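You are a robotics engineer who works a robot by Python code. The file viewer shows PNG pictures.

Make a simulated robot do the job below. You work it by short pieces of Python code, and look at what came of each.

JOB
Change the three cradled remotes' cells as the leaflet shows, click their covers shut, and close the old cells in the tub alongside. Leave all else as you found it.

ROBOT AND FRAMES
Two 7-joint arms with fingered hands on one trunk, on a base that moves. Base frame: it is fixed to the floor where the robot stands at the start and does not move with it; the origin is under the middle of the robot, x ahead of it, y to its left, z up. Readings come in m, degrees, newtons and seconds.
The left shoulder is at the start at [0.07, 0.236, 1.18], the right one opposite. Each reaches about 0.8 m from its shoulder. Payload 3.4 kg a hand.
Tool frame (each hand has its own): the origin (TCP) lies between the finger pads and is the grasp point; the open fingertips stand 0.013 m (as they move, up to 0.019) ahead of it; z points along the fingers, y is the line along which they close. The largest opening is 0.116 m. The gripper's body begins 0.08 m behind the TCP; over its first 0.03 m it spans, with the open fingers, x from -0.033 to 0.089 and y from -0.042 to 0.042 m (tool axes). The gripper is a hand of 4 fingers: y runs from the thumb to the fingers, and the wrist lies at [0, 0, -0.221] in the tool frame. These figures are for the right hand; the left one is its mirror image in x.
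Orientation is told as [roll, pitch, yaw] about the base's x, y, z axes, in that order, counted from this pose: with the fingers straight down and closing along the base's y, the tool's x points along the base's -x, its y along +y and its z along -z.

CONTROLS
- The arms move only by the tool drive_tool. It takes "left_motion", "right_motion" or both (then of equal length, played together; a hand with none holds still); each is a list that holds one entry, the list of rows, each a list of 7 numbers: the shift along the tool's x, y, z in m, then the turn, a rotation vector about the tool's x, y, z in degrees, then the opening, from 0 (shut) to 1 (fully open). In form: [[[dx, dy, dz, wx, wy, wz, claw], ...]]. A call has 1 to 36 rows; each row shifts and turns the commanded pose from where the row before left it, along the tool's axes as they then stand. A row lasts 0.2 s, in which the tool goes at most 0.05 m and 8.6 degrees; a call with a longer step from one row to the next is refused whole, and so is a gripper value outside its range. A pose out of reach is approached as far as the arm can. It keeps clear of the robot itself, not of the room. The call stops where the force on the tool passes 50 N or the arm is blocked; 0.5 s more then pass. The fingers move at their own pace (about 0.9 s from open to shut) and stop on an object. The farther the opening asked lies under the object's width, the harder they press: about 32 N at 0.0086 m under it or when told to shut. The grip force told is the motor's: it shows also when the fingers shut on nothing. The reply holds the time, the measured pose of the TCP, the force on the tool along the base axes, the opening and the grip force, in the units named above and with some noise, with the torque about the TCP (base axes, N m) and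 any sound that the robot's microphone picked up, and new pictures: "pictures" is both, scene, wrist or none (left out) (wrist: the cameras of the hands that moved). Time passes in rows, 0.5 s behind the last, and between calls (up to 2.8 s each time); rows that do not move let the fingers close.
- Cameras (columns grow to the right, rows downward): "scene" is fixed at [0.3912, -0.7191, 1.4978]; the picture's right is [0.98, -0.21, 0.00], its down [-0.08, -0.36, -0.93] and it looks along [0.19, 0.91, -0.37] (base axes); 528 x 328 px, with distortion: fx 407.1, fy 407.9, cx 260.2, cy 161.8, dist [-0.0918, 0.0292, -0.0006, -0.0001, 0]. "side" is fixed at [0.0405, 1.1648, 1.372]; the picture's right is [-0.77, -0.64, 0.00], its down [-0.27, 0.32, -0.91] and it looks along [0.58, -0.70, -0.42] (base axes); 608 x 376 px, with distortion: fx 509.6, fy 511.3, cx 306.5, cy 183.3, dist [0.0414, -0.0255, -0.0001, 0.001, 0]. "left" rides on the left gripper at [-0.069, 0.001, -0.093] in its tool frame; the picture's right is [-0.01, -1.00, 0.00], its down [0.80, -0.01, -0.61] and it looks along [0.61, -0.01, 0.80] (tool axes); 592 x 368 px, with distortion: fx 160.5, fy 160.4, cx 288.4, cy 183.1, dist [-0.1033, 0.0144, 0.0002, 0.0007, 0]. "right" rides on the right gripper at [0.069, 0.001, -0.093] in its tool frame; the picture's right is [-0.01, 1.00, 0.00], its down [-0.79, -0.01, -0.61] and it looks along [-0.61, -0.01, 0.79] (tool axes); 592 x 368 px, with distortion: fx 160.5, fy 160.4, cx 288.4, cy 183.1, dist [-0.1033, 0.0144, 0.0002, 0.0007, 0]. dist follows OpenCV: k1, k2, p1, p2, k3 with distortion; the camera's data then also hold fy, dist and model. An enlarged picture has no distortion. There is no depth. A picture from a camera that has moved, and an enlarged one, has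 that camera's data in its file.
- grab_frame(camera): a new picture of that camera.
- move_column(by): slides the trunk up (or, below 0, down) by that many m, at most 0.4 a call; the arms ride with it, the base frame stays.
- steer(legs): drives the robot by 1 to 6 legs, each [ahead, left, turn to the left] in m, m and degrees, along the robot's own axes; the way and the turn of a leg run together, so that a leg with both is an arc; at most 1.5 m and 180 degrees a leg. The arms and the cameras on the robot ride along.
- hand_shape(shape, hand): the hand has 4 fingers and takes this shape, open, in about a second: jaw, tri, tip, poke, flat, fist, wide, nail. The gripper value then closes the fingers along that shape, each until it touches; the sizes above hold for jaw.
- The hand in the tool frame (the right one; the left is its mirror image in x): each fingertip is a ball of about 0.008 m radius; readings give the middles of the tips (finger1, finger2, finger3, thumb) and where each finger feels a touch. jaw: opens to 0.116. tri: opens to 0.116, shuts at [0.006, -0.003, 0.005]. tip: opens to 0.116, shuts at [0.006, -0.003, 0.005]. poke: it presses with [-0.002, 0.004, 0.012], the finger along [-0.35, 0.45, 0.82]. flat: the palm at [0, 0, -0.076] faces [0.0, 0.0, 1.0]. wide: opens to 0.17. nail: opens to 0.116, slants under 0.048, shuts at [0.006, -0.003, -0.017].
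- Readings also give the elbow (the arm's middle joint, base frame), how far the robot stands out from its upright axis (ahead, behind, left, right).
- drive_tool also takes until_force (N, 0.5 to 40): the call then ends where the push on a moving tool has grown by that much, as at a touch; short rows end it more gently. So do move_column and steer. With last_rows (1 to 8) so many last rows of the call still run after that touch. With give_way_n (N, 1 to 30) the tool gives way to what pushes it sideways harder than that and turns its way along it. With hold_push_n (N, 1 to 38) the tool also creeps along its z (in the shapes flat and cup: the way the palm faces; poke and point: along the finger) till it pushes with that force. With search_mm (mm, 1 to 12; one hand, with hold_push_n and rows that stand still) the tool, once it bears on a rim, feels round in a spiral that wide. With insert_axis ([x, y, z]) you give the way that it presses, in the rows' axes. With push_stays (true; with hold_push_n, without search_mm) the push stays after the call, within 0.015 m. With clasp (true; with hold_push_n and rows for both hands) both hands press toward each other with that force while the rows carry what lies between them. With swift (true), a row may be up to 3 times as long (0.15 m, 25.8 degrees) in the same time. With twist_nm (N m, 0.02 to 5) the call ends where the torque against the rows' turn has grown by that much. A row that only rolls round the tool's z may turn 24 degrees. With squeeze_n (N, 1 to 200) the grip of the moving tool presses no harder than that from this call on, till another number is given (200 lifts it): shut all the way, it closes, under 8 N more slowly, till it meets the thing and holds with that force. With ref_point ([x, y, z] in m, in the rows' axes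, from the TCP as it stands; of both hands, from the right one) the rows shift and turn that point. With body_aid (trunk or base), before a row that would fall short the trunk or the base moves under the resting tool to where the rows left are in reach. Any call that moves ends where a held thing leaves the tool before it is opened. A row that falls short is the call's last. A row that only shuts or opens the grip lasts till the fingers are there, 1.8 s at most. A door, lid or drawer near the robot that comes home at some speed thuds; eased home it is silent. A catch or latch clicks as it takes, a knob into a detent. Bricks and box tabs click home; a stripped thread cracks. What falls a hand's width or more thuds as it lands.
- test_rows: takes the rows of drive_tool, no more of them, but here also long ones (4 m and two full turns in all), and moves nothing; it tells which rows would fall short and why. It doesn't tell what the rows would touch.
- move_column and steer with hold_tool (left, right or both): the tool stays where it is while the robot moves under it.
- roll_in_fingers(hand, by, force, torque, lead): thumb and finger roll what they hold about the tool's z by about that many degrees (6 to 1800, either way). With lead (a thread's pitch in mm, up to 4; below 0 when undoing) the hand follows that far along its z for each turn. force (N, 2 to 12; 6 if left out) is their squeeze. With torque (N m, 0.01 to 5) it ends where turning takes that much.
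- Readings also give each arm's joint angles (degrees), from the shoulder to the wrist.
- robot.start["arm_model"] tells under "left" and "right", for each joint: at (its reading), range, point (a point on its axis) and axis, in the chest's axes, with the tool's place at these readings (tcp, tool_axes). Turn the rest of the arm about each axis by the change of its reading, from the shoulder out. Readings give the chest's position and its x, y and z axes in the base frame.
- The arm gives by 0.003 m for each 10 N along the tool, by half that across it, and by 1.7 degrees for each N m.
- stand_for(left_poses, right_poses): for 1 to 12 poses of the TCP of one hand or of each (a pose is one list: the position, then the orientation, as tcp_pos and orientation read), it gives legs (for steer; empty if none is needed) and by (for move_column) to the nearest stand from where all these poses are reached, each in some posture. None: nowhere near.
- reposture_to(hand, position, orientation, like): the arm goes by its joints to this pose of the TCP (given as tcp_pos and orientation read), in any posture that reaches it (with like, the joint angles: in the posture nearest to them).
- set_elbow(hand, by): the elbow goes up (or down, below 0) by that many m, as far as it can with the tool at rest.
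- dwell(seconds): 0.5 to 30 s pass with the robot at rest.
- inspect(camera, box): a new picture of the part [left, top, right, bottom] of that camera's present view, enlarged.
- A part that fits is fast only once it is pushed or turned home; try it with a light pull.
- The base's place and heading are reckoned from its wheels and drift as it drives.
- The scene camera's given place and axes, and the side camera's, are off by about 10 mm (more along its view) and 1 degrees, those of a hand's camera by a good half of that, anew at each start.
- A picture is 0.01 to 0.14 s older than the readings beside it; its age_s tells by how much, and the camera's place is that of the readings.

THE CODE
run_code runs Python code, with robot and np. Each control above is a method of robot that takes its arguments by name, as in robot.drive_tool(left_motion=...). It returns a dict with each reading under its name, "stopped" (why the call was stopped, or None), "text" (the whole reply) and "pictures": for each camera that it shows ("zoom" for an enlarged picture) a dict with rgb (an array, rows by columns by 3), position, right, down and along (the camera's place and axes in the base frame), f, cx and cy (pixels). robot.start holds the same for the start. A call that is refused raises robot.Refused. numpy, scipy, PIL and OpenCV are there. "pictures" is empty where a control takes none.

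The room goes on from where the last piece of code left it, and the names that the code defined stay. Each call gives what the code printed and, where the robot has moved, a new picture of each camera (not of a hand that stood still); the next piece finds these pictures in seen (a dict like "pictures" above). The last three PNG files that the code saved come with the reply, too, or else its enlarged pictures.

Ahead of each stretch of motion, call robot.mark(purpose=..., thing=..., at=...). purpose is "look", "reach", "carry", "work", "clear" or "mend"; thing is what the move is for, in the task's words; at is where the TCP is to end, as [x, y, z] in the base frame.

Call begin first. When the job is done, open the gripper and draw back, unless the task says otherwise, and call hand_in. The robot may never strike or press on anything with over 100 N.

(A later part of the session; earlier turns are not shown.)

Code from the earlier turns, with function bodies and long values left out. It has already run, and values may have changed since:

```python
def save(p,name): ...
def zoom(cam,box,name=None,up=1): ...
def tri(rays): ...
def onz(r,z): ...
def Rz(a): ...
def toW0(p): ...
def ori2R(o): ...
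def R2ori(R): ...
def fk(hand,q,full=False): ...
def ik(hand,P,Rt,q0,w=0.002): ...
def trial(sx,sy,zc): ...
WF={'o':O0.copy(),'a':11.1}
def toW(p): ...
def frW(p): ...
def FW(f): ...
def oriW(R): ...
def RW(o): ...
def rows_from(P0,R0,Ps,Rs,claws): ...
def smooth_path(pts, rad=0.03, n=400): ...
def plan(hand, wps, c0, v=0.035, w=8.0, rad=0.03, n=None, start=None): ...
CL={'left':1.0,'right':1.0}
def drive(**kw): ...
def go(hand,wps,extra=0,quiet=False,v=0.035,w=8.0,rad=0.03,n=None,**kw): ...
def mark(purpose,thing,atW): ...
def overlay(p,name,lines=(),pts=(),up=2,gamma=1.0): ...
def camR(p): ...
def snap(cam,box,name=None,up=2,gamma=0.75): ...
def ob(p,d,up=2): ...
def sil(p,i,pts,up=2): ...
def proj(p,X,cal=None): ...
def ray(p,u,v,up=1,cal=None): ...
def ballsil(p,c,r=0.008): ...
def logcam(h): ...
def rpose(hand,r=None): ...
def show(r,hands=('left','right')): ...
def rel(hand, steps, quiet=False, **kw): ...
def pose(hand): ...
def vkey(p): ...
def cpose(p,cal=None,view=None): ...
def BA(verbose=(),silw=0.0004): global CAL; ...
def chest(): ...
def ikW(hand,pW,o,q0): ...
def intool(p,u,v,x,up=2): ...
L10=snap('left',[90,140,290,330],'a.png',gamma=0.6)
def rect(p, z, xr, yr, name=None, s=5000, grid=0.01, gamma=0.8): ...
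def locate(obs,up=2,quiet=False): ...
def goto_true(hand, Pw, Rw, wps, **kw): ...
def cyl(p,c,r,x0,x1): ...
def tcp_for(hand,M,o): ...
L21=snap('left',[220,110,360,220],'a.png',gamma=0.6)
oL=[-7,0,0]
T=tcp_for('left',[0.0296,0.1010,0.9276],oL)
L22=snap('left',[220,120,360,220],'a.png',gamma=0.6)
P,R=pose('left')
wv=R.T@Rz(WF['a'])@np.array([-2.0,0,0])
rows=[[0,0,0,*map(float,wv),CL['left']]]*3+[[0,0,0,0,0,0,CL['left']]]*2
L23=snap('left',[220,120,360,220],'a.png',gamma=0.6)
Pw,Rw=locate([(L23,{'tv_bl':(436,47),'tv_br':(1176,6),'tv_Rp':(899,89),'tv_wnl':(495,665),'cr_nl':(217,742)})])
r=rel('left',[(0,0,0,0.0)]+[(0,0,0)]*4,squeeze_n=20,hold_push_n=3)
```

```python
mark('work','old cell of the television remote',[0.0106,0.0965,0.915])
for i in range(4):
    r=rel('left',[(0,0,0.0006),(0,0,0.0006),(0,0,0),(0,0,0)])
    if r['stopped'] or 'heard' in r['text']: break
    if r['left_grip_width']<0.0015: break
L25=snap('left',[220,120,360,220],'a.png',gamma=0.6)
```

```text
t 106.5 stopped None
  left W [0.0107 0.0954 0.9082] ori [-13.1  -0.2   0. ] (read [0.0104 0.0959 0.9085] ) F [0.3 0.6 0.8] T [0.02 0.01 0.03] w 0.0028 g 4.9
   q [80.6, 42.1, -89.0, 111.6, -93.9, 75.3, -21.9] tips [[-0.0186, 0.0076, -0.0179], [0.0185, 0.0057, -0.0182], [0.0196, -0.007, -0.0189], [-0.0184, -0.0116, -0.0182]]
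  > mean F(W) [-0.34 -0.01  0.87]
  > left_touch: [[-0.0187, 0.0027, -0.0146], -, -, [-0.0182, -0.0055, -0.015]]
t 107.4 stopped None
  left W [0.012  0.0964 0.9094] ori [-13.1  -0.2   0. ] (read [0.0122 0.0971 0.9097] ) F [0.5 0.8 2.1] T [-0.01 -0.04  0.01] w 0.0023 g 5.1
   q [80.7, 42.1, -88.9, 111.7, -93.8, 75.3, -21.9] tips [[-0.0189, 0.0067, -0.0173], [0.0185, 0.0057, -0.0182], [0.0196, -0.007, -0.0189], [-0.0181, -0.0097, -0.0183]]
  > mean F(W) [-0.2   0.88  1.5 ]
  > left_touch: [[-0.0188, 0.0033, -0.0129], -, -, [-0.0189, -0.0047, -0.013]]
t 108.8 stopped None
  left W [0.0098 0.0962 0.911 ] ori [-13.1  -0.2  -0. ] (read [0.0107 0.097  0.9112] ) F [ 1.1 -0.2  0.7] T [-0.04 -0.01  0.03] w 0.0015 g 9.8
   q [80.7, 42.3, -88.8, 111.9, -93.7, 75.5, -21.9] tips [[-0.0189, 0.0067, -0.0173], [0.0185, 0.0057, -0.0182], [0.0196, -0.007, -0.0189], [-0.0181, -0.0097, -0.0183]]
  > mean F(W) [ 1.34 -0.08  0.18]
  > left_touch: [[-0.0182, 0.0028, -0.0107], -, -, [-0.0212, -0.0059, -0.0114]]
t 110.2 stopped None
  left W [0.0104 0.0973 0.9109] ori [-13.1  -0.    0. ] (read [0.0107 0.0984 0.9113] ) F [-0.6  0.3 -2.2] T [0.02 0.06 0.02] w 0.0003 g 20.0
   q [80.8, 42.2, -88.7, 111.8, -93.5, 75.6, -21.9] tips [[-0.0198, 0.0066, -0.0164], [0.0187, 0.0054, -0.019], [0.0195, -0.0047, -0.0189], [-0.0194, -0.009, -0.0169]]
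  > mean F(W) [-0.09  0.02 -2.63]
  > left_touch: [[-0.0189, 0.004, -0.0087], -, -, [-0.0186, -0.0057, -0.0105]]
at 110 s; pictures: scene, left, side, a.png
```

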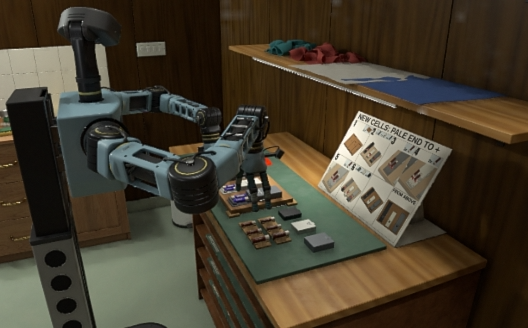

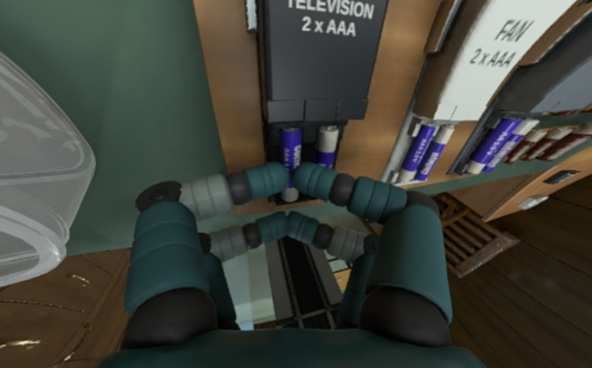

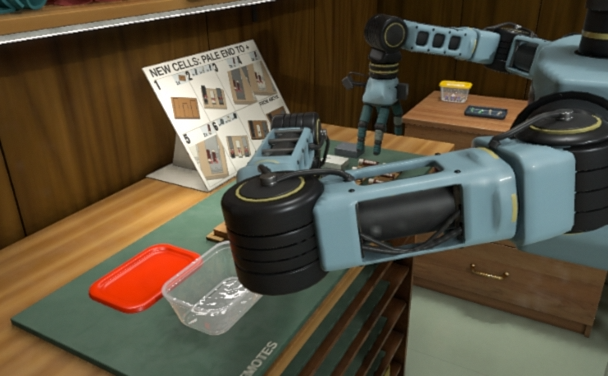

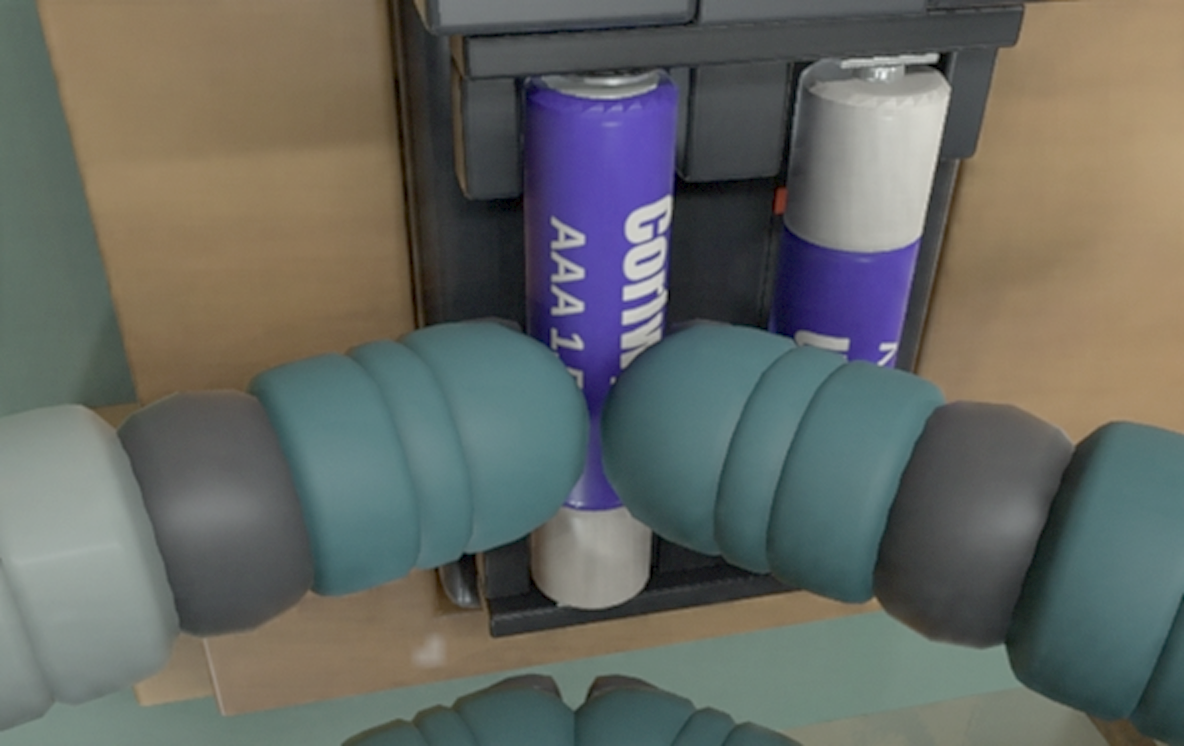

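```python
for i in range(5):
    r=rel('left',[(0,0,0.0005),(0,0,0.0005),(0,0,0),(0,0,0)])
    if r['stopped'] or 'heard' in r['text']: break
L26=snap('left',[220,120,360,220],'a.png',gamma=0.6)
```

```text
t 111.1 stopped None
  left W [0.0105 0.0973 0.9109] ori [-13.2  -0.    0. ] (read [0.0108 0.0983 0.9113] ) F [-1.2 -0.4 -3. ] T [-0.01  0.04  0.01] w 0.0003 g 19.9
   q [80.8, 42.2, -88.7, 111.8, -93.5, 75.6, -21.9] tips [[-0.0198, 0.0066, -0.0164], [0.0187, 0.0054, -0.019], [0.0195, -0.0047, -0.0189], [-0.0192, -0.0102, -0.0175]]
  > mean F(W) [-0.57 -0.06 -2.42]
  > left_touch: [[-0.0197, 0.0043, -0.0091], -, -, [-0.0187, -0.0063, -0.0104]]
t 112.1 stopped None
  left W [0.0101 0.0962 0.912 ] ori [-13.1  -0.    0. ] (read [0.0106 0.0966 0.9131] ) F [-1.   0.1 -2.9] T [-0.03  0.07 -0.02] w 0.0003 g 20.1
   q [80.9, 42.2, -88.7, 111.8, -93.4, 75.7, -21.9] tips [[-0.0198, 0.0066, -0.0164], [0.0187, 0.0054, -0.019], [0.0195, -0.0047, -0.0189], [-0.0192, -0.0102, -0.0175]]
  > mean F(W) [-1.26 -0.21 -3.73]
  > left_touch: [[-0.0191, 0.0033, -0.0089], -, -, [-0.0174, -0.0066, -0.0101]]
t 113.0 stopped None
  left W [0.0106 0.0965 0.9126] ori [-13.1  -0.    0. ] (read [0.0108 0.0972 0.9129] ) F [-1.1 -0.7 -3.6] T [ 0.02  0.05 -0.03] w 0.0003 g 20.2
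   q [81.0, 42.2, -88.6, 111.8, -93.3, 75.8, -21.9] tips [[-0.0198, 0.0066, -0.0164], [0.0187, 0.0054, -0.019], [0.0195, -0.0047, -0.0189], [-0.0192, -0.0102, -0.0175]]
  > mean F(W) [-0.97  0.01 -3.7 ]
  > left_touch: [[-0.0193, 0.0035, -0.0094], -, -, [-0.0182, -0.0063, -0.0101]]
t 113.9 stopped None
  left W [0.0104 0.0955 0.9159] ori [-13.2  -0.1   0.1] (read [0.0114 0.097  0.9171] ) F [-2.1  0.5 -1.2] T [ 0.03  0.03 -0.01] w 0.0003 g 20.4
   q [81.2, 42.2, -88.4, 111.9, -93.1, 76.0, -21.8] tips [[-0.0198, 0.0066, -0.0164], [0.0187, 0.0054, -0.019], [0.0195, -0.0047, -0.0189], [-0.0192, -0.0102, -0.0175]]
  > mean F(W) [-0.93  0.22 -2.28]
  > left_touch: [[-0.0189, 0.0033, -0.009], -, -, [-0.019, -0.0056, -0.0099]]
  > heard: pop
at 114 s; pictures: scene, left, side, a.png
```

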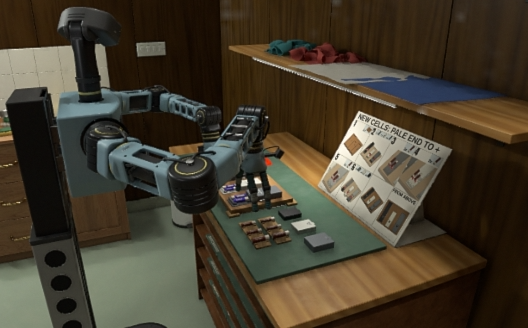

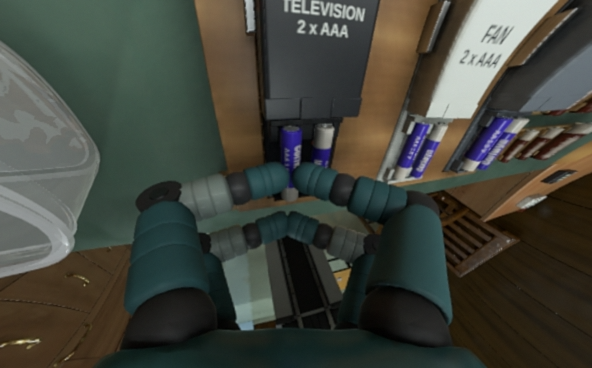

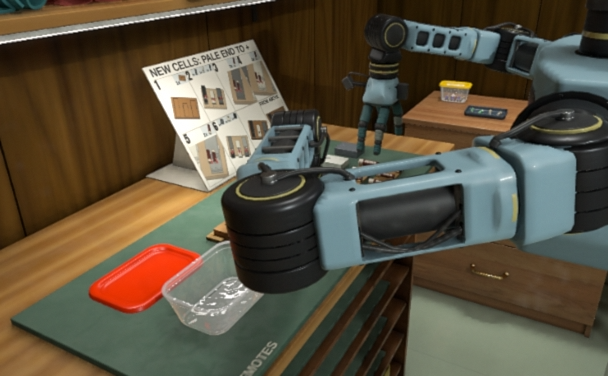

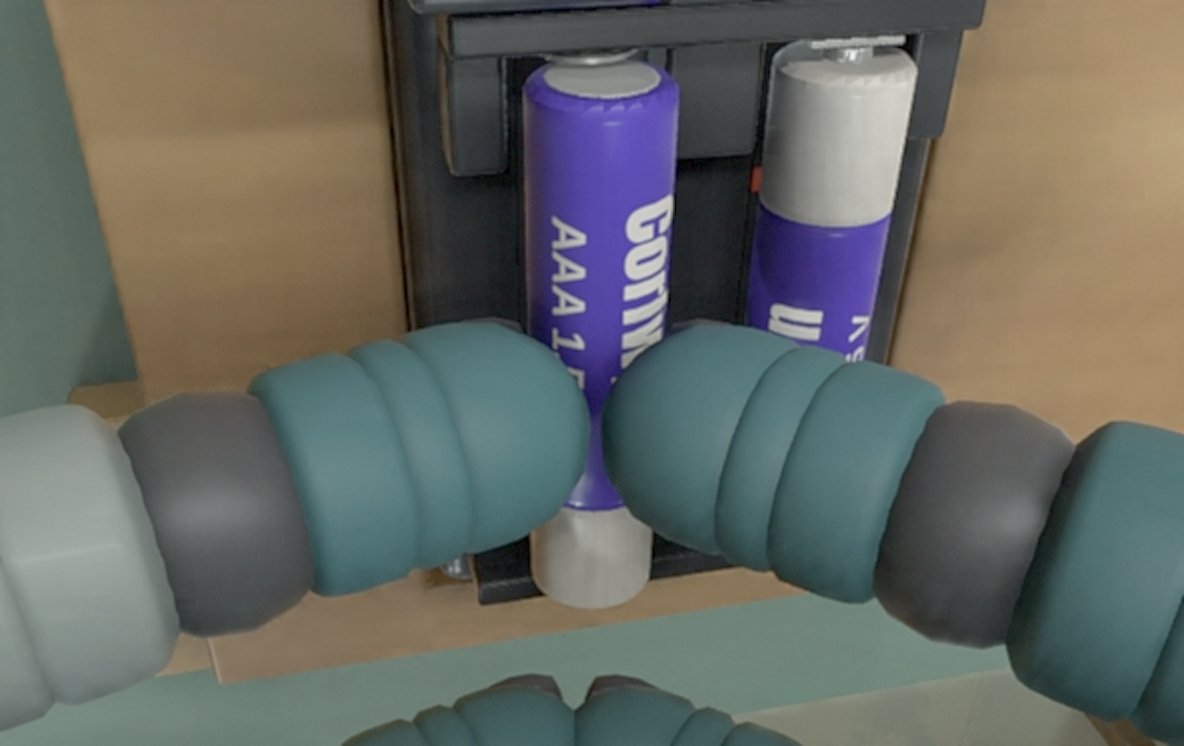

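```python
print('PIP',intool(L10,390,248,-0.030),intool(L10,268,300,-0.030))
TUB=np.array([0.0645,0.2775])
mark('carry','old cell to the tub',[0.0565,0.2775,0.913])
r=go('left',[([0.0105,0.097,0.955],[-8,0,0],0),([0.0565,0.2775,0.985],0,0),([0.0565,0.2775,0.935],0,0)],v=0.035,rad=0.035)
L27=snap('left',[60,20,520,306],'a.png',gamma=0.7); snap('scene',[185,125,265,180],'b.png')
```

```text
PIP [-0.03    0.0571 -0.0506] [-0.03    0.062  -0.0568]
t 116.9 stopped None
  left W [0.0557 0.2786 0.9353] ori [-0.1  0.1  0. ] (read [0.0552 0.2798 0.9357] ) F [-0.  -0.1 -0.5] T [-0.   -0.01  0.  ] w 0.0003 g 20.1
   q [85.9, 58.3, -88.7, 104.3, -92.6, 88.1, -44.8] tips [[-0.0198, 0.0066, -0.0164], [0.0187, 0.0054, -0.019], [0.0195, -0.0047, -0.0189], [-0.0192, -0.0102, -0.0175]]
  > left_touch: [[-0.0189, 0.004, -0.0092], -, -, [-0.0196, -0.0063, -0.0098]]
at 117 s; pictures: scene, left, side, a.png, b.png
```

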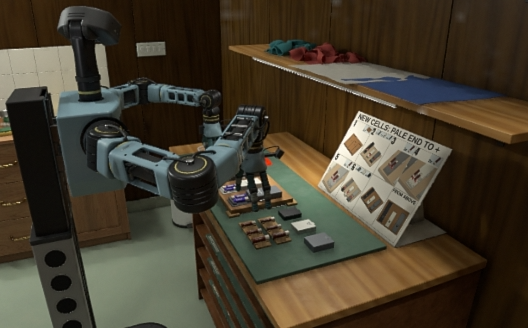

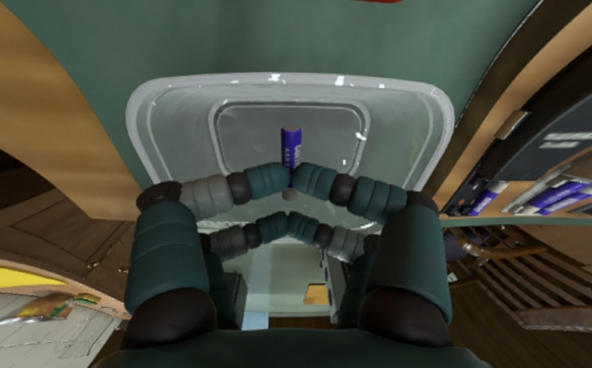

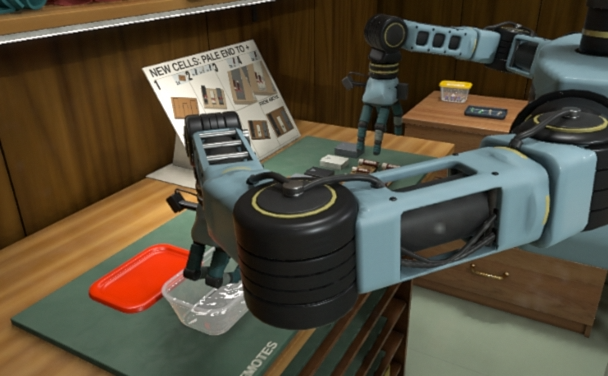

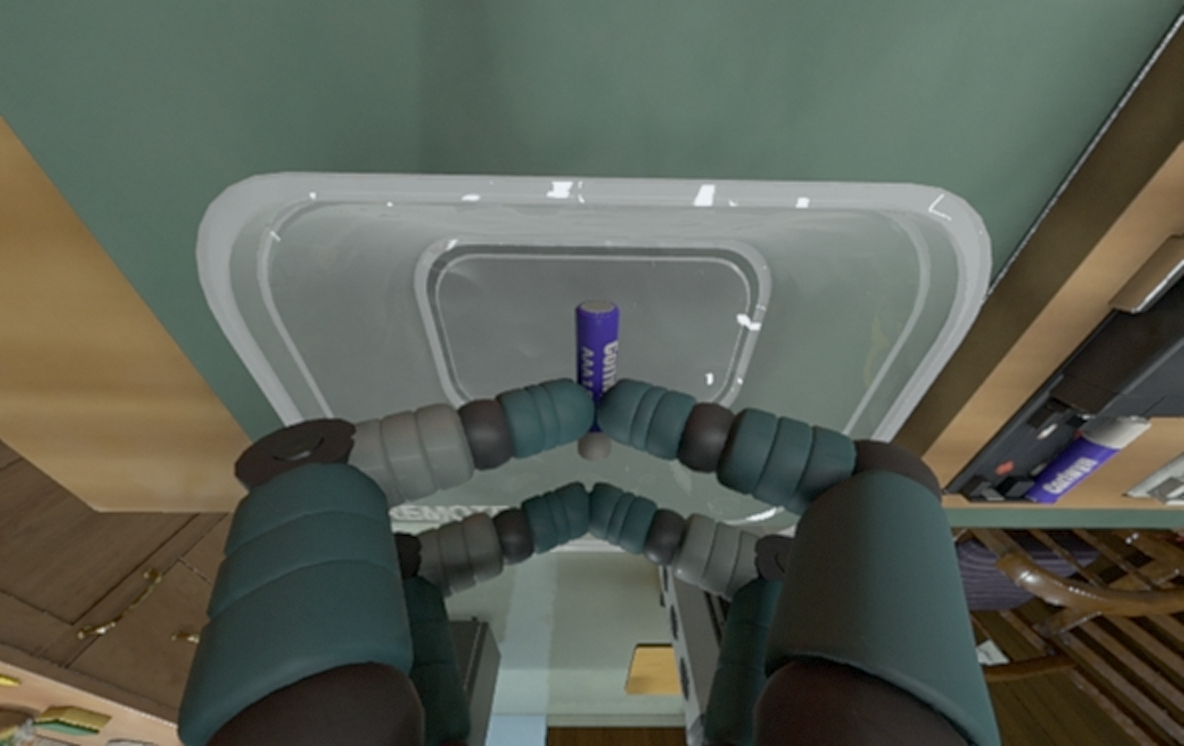

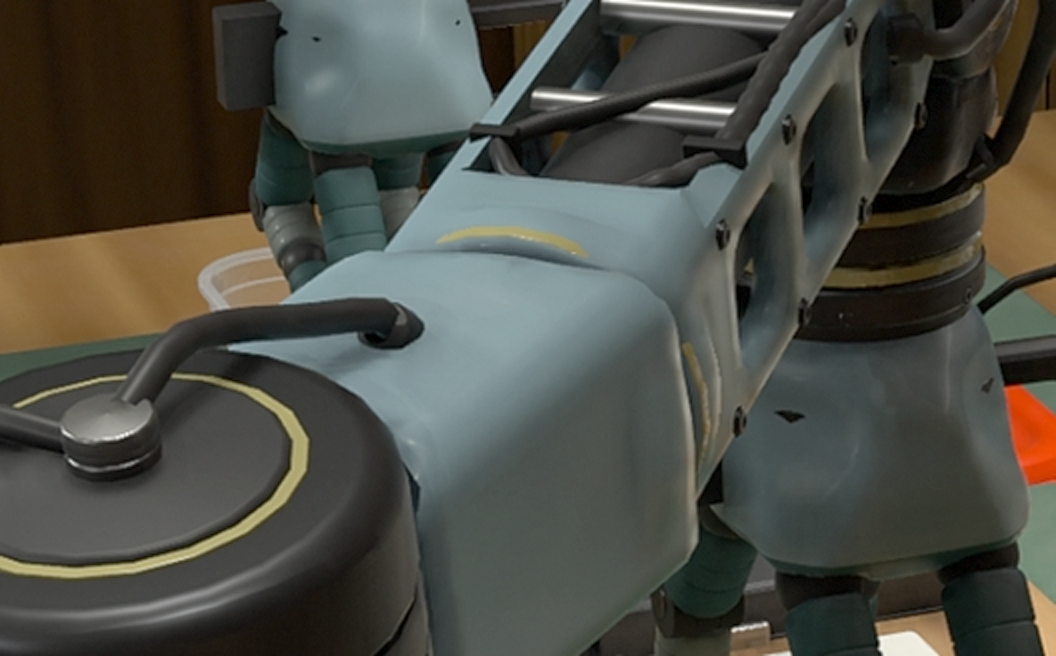

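```python
r=rel('left',[(0,-0.001,-0.012),(0,-0.0005,-0.012),(0,0,-0.006),(0,0,-0.003)],quiet=True)
mark('clear','old cell in the tub',[0.0565,0.2775,0.98])
r=rel('left',[(0,0,0,0.075),(0,0,0,0.075)])
L28=snap('left',[150,60,430,240],'a.png',gamma=0.7)
mark('reach','second old cell of the television remote',[0.0106,0.0802,0.907])
r=go('left',[([0.0555,0.278,0.985],0,0.075),([0.0106,0.085,0.965],0,0.075),([0.0106,0.0802,0.922],0,0.075)],v=0.04,rad=0.035)
L29=snap('left',[210,95,370,215],'b.png',gamma=0.6)
```

```text
t 119.2 stopped None
  left W [0.0583 0.2764 0.9022] ori [-0.1  0.1  0.1] (read [0.0585 0.2774 0.9028] ) F [0.2 0.1 0.1] T [-0.03 -0.03  0.  ] w 0.0083 g 0.1
   q [82.5, 57.3, -90.3, 102.9, -95.4, 84.2, -44.9] tips [[-0.0184, 0.0123, -0.0167], [0.0199, 0.0119, -0.0165], [0.0194, -0.0124, -0.0162], [-0.019, -0.0121, -0.0176]]
  > mean F(W) [ 0.02  0.13 -0.11]
t 122.4 stopped None
  left W [0.0076 0.08   0.9208] ori [0.  0.  0.1] (read [0.0075 0.0808 0.9217] ) F [-0.  -0.1  0.4] T [-0.    0.04  0.  ] w 0.0083 g 0.1
   q [85.5, 29.6, -91.0, 106.3, -94.9, 87.9, -13.9] tips [[-0.0191, 0.0129, -0.0172], [0.0199, 0.0119, -0.0165], [0.0194, -0.0124, -0.0162], [-0.019, -0.0121, -0.0176]]
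at 122 s; pictures: scene, left, side, a.png, b.png
```

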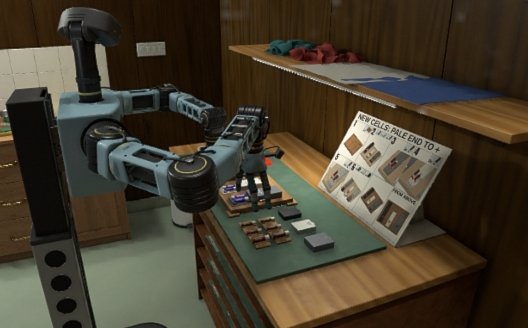

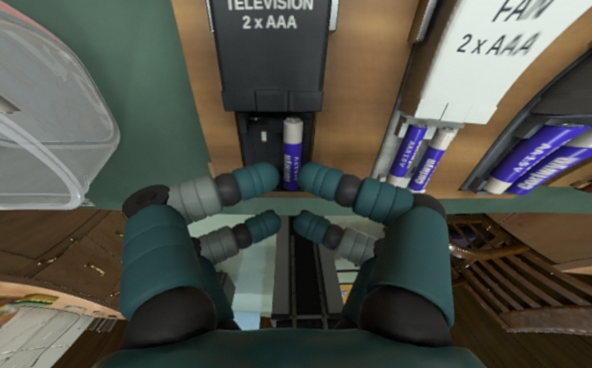

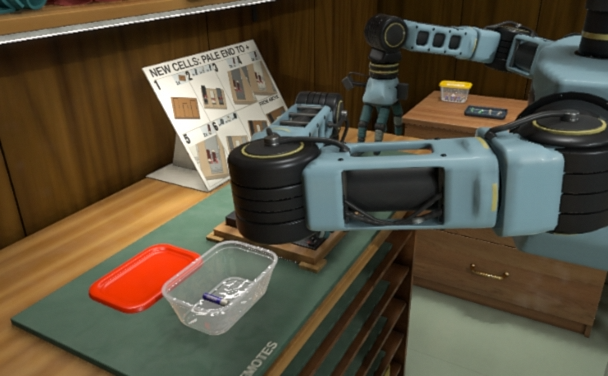

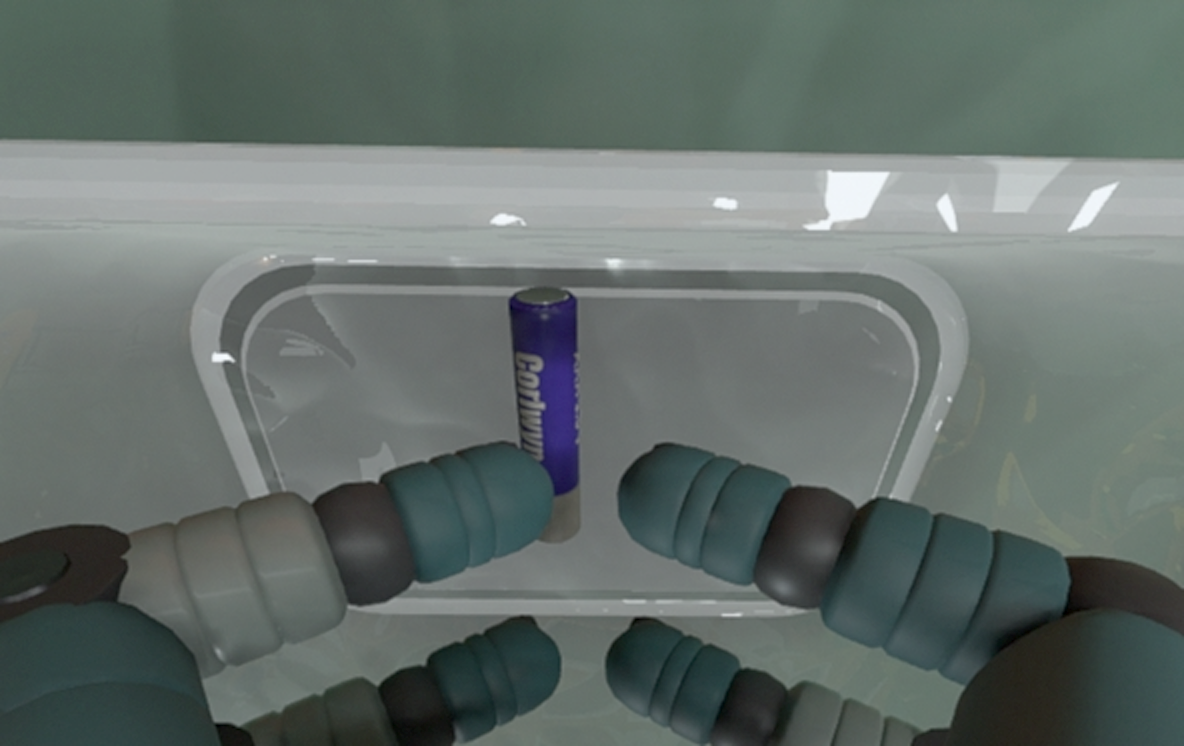

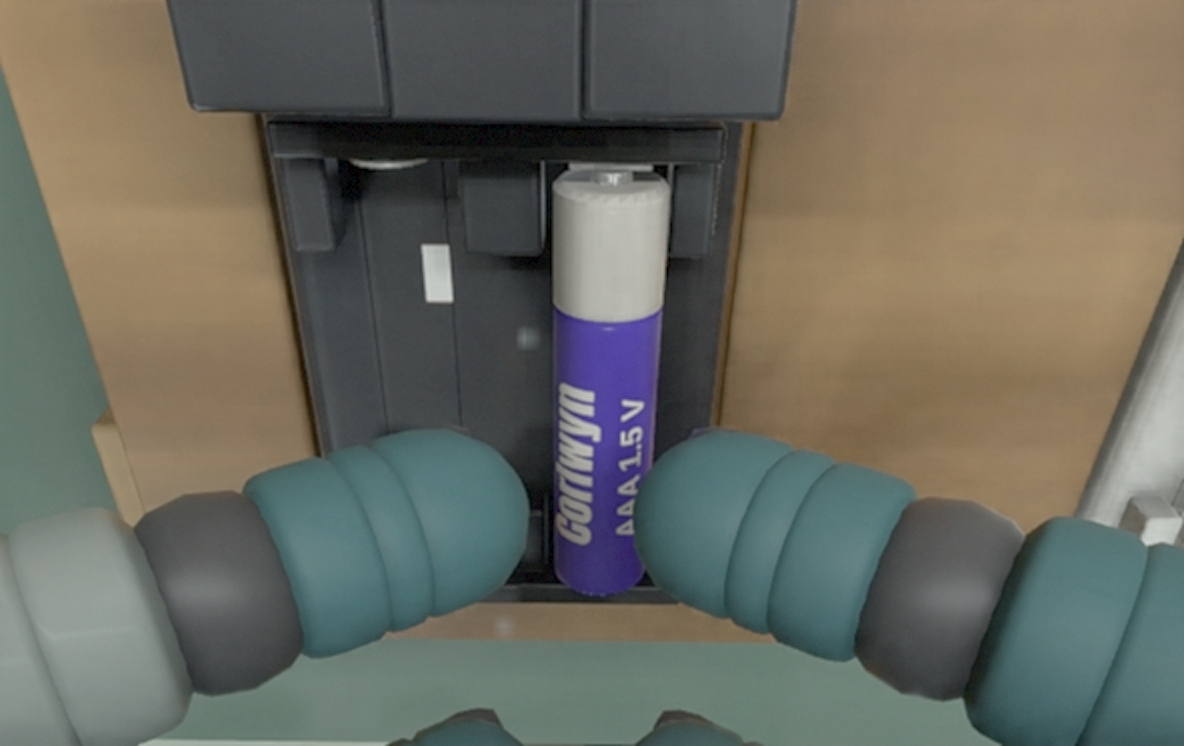

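```python
def pull_out(hand='left',sq=20):
    r=rel(hand,[(0,0,0,0.0)]+[(0,0,0)]*2,squeeze_n=sq,hold_push_n=3)
    steps=[(0,0,0.0009)]*5+[(0,0,0.0002)]*3+[(0,0,0.0007)]*7+[(0,0,0.0015)]*2
    r=rel(hand,steps)
    return r
Pw,Rw=locate([(L29,{'tv_bl':(191,108),'tv_br':(781,120),'tv_Rp':(611,179)})])
T=tcp_for('left',[0.0296,0.0801,0.925],0); d=T-Pw; print(d)
r=rel('left',[(d[0]*0.6,d[1]*0.6,-0.005),(d[0]*0.4,d[1]*0.4,-0.004),(0,0,-0.003)]+[(0,0,-0.0015)]*6,until_force=4)
L30=snap('left',[210,115,370,215],'a.png',gamma=0.6)
```

```text
shift mm [0.28 2.08 1.73] rot [ 0.04 -0.01  0.12] res [ 0.1  1.   0.8 -1.  -1.3 -0. ] 
 true tcp [0.0079 0.0813 0.9217] ori [0.21 0.1  0.19]
[ 0.0027 -0.0012 -0.0147]
t 124.5 stopped stopped in row 8 (left hand): the force on the tool changed by as much as was asked; the commanded pose now lies on the row's line, as far along as the tool got
  left W [0.0124 0.0795 0.9059] ori [ 0.  -0.2  0.1] (read [0.0118 0.0805 0.9065] ) F [-0.6 -0.7  2.9] T [ 0.02 -0.07 -0.04] w 0.0084 g 0.0
   q [84.1, 29.0, -92.0, 104.8, -96.5, 86.5, -14.7] tips [[-0.0187, 0.0121, -0.0193], [0.0199, 0.0119, -0.0165], [0.0194, -0.0124, -0.0162], [-0.019, -0.0121, -0.0176]]
  > left_touch: [[-0.0172, 0.009, -0.0093], -, -, [-0.017, -0.0084, -0.0123]]
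  > stopped in row 8 (left hand): the force on the tool changed by as much as was asked; the commanded pose now lies on the row's line, as far along as the tool got
at 125 s; pictures: scene, left, side, a.png
```

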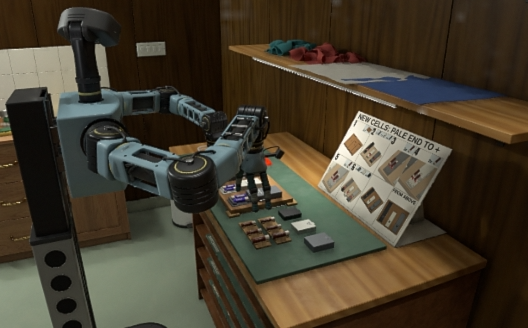

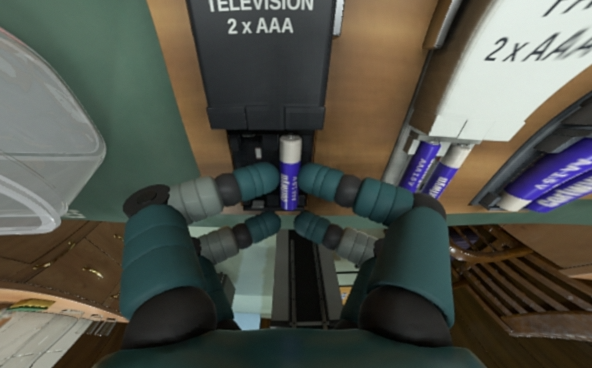

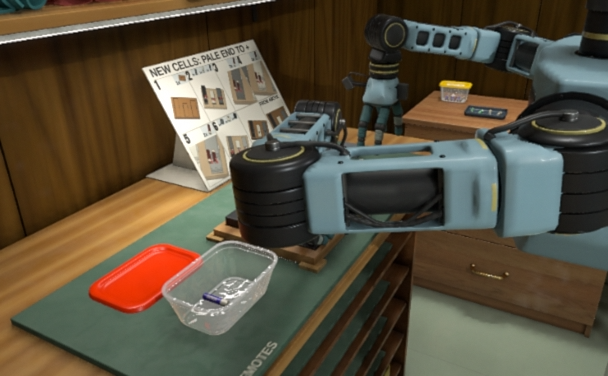

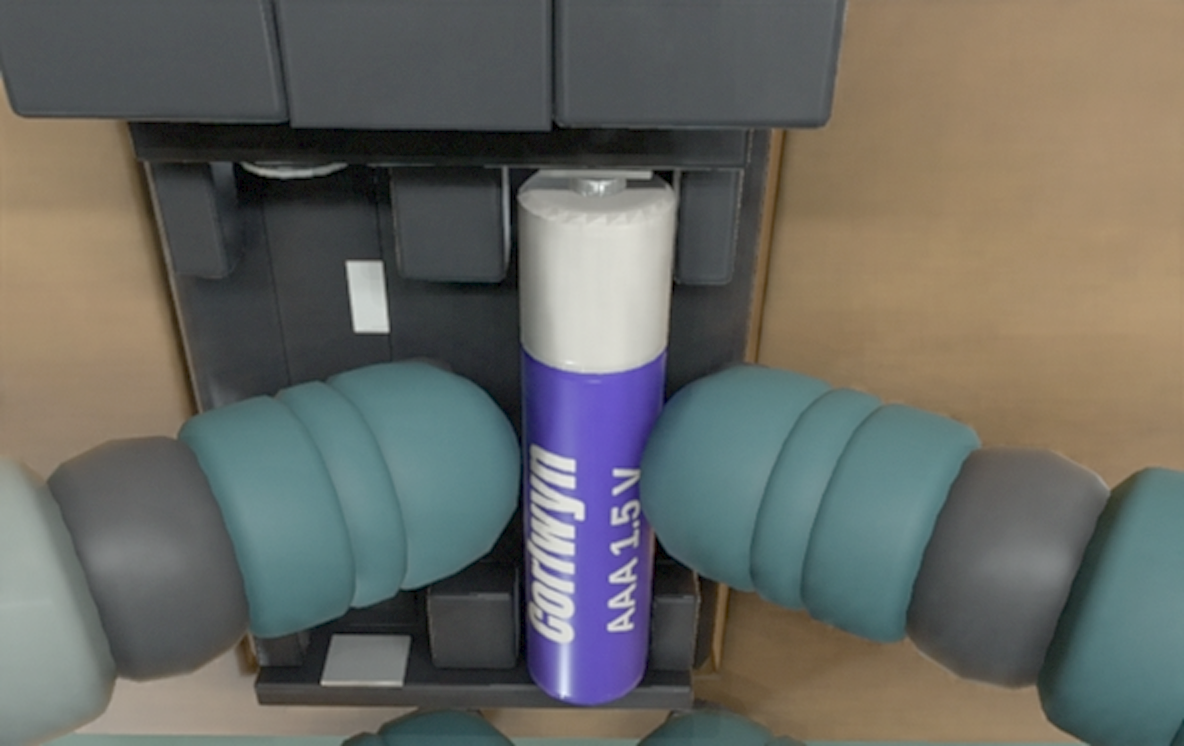

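```python
mark('work','second old cell of the television remote',[0.012,0.0802,0.92])
r=pull_out()
L31=snap('left',[210,100,370,215],'a.png',gamma=0.6)
```

```text
t 125.8 stopped None
  left W [0.0128 0.0793 0.9068] ori [-0.  -0.2  0.1] (read [0.013  0.0803 0.907 ] ) F [-0.1 -0.7  3.9] T [-0.02 -0.06 -0.02] w 0.0029 g 8.0
   q [84.2, 29.0, -92.0, 104.8, -96.5, 86.6, -14.7] tips [[-0.0199, 0.0074, -0.0188], [0.0183, 0.0049, -0.0193], [0.0189, -0.0047, -0.0195], [-0.0187, -0.0091, -0.0199]]
  > mean F(W) [-0.44 -0.1   2.75]
  > left_touch: [[-0.0184, 0.0022, -0.0155], -, -, [-0.0191, -0.0063, -0.0156]]
t 129.4 stopped stopped in row 16 (left hand): the held thing left the tool; the commanded pose is now the measured one
  left W [0.0121 0.0781 0.9151] ori [-0.  -0.   0.1] (read [0.0121 0.0791 0.9158] ) F [-0.6  0.5  0. ] T [-0.01  0.01  0.  ] w 0.0 g 20.3
   q [84.9, 29.0, -91.3, 105.1, -95.5, 87.5, -14.5] tips [[-0.0192, 0.0043, -0.0187], [0.0187, 0.006, -0.0172], [0.0189, -0.0047, -0.0195], [-0.0193, -0.0076, -0.0209]]
  > stopped in row 16 (left hand): the held thing left the tool; the commanded pose is now the measured one
at 129 s; pictures: scene, left, side, a.png
```

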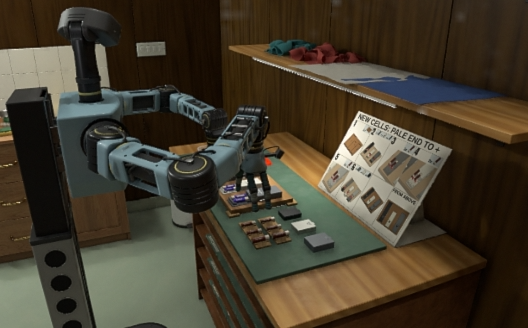

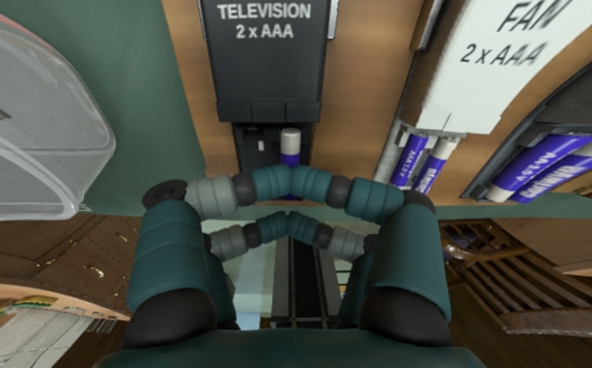

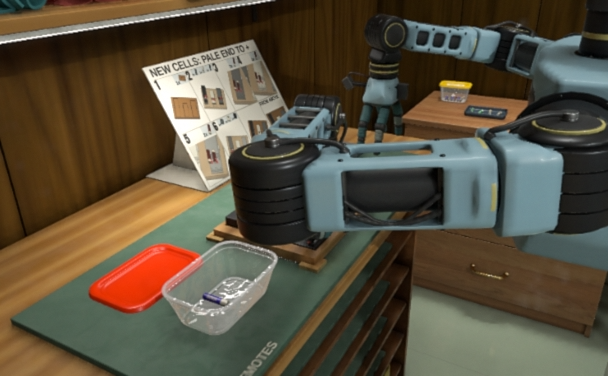

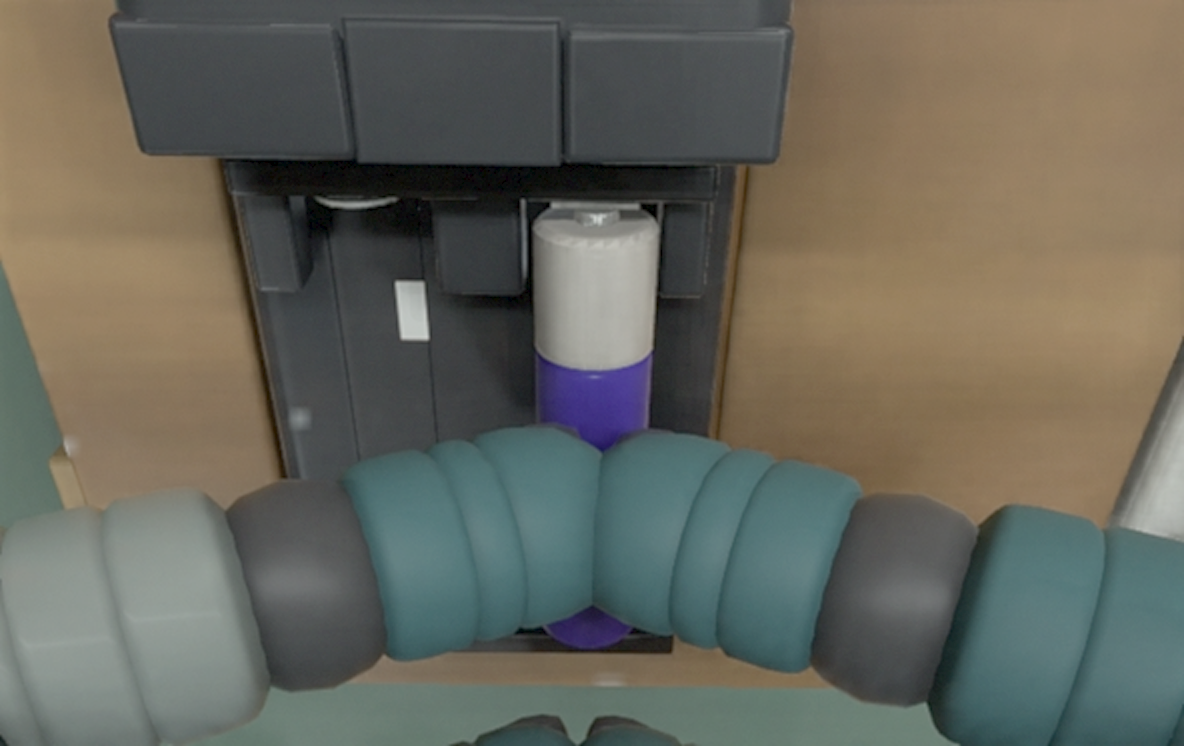

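```python
def brief(r,h='left'):
    P,R=pose(h); print('  t',r['time'],toW(P),'F',FW(r[h+'_force']).round(1),'w',r[h+'_grip_width'],'g',r[h+'_grasp_force'],r.get(h+'_touch'),r['stopped'],[l for l in r['text'].split('\n') if 'heard' in l])
def pull_out(hand='left',sq=28,first=0.003):
    r=rel(hand,[(0,0,0,0.0)]+[(0,0,0)]*2,squeeze_n=sq,hold_push_n=3,quiet=True); brief(r,hand)
    r=rel(hand,[(0,0,first/3)]*3+[(0,0,0.0002)]*4,quiet=True); brief(r,hand)
    for i in range(6):
        if r['stopped'] or 'pop' in r['text']: return r
        if r[hand+'_grasp_force']>0.85*sq: break
        r=rel(hand,[(0,0,0.0002 if r[hand+'_grasp_force']<9 else 0.00005)]*4,quiet=True); brief(r,hand)
    for i in range(4):
        if r['stopped'] or 'pop' in r['text']: return r
        r=rel(hand,[(0,0,0.0003)]*8,quiet=True); brief(r,hand)
    return r
mark('mend','second old cell of the television remote',[0.011,0.0802,0.906])
r=rel('left',[(0,0,0,0.075),(-0.0006,0.0002,-0.002),(-0.0006,0.0002,-0.002)]+[(0,0,-0.0015)]*6,until_force=4)
mark('work','second old cell of the television remote',[0.012,0.0802,0.92])
r=pull_out()
L31=snap('left',[210,100,370,215],'a.png',gamma=0.6)
```

```text
t 132.3 stopped stopped in row 9 (left hand): the force on the tool changed by as much as was asked; the commanded pose now lies on the row's line, as far along as the tool got
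  left W [0.0114 0.0797 0.9055] ori [ 0.1 -0.1  0.1] (read [0.0118 0.0808 0.9051] ) F [-0.9 -1.9  2.3] T [-0.   -0.01 -0.05] w 0.0088 g 0.2
   q [84.1, 29.1, -92.0, 105.1, -96.6, 86.6, -14.6] tips [[-0.0183, 0.0125, -0.0168], [0.0186, 0.0121, -0.0174], [0.0189, -0.0126, -0.0186], [-0.019, -0.0133, -0.0173]]
  > left_touch: [-, -, -, [-0.0173, -0.0071, -0.0142]]
  > stopped in row 9 (left hand): the force on the tool changed by as much as was asked; the commanded pose now lies on the row's line, as far along as the tool got
  t 133.6 [0.0111 0.08   0.9056] F [0.5 0.5 4.1] w 0.0037 g 27.7 [[-0.0189, 0.0026, -0.0151], None, None, [-0.0193, -0.0055, -0.0148]] None []
  t 135.2 [0.0114 0.0792 0.9074] F [-0.2  0.7 -3.9] w 0.0028 g 28.1 [[-0.0189, 0.0021, -0.0146], None, None, [-0.0194, -0.0065, -0.0133]] None []
  t 137.1 [0.011  0.0788 0.91  ] F [-1.7  0.2 -3.4] w 0.0027 g 28.4 [[-0.0188, 0.0023, -0.0141], None, None, [-0.0188, -0.0059, -0.014]] None []
  t 138.8 [0.0116 0.0793 0.9133] F [-0.1 -0.4  0.1] w 0.0027 g 28.7 [[-0.019, 0.0017, -0.0138], None, None, [-0.019, -0.0065, -0.0141]] None ['heard: pop']
at 139 s; pictures: scene, side, a.png
```

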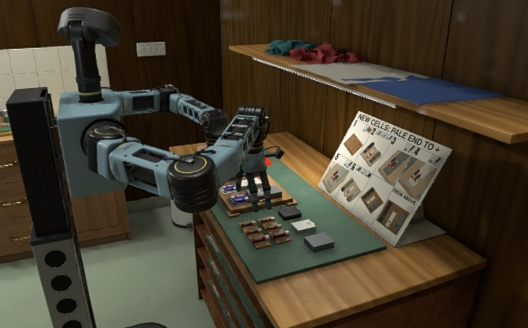

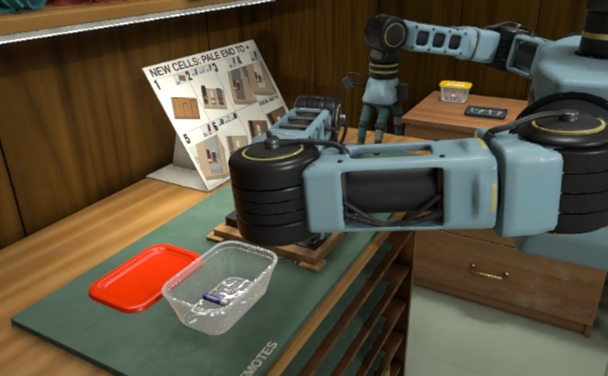

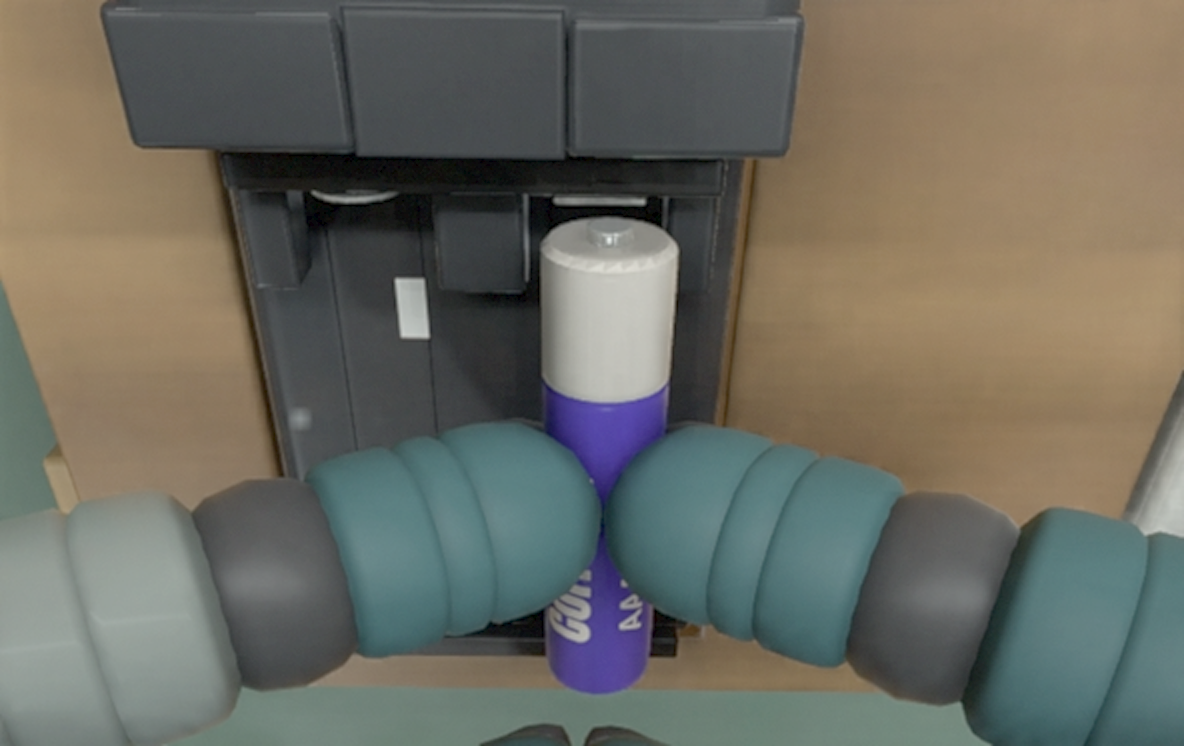

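```python
def to_tub(dy=0,z=0.906,o0=0,op=0.075):
    P,R=pose('left'); p=toW(P)
    mark('carry','old cell to the tub',[0.0565,0.2775+dy,z])
    r=go('left',[([p[0],p[1],0.96],o0,0),([0.0555,0.2765+dy,0.99],0,0),([0.0555,0.2765+dy,z],0,0)],v=0.038,rad=0.04,quiet=True); brief(r)
    assert r['stopped'] is None
    mark('clear','old cell in the tub',[0.0565,0.2775,0.98])
    r=rel('left',[(0,0,0,op),(0,0,0,op)],quiet=True); brief(r)
    return snap('left',[150,60,430,240],'a.png',gamma=0.7)
def from_tub(T,o,op):
    P,R=pose('left'); p=toW(P)
    return go('left',[([p[0],p[1],0.99],0,op),([T[0]+0.001,T[1]+0.005,0.97],o,op),(T+np.array([0.001,0,0]),o,op)],v=0.04,rad=0.04)
to_tub(-0.004)
oL=[-13,0,0]; T=tcp_for('left',[0.0296,0.0105,0.9265],oL); print(T)
mark('reach','old cell of the fan remote',T)
r=from_tub(T+[0,0,0.014],oL,0.075)
L32=snap('left',[210,95,370,215],'b.png',gamma=0.9)
```

```text
t 141.9 [0.053  0.2739 0.9065] F [-0.3 -0.9  0. ] w 0.0027 g 27.7 [[-0.0187, 0.0015, -0.0124], None, None, [-0.0189, -0.0061, -0.0116]] None []
  t 143.0 [0.0528 0.2735 0.9068] F [-1.3  0.1 -0.5] w 0.0088 g 0.0 None None []
[0.0106 0.0065 0.909 ]
t 146.5 stopped None
  left W [0.0128 0.0066 0.9222] ori [-12.9  -0.2  -0.2] (read [0.0127 0.0076 0.9222] ) F [ 0.3 -0.5 -0.1] T [0.01 0.02 0.03] w 0.0089 g 0.0
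   q [81.3, 24.6, -87.4, 102.3, -95.3, 77.9, -13.8] tips [[-0.0191, 0.0119, -0.0181], [0.0186, 0.0119, -0.0187], [0.0186, -0.0124, -0.0184], [-0.0193, -0.012, -0.0189]]
at 147 s; pictures: scene, left, side, a.png, b.png
```

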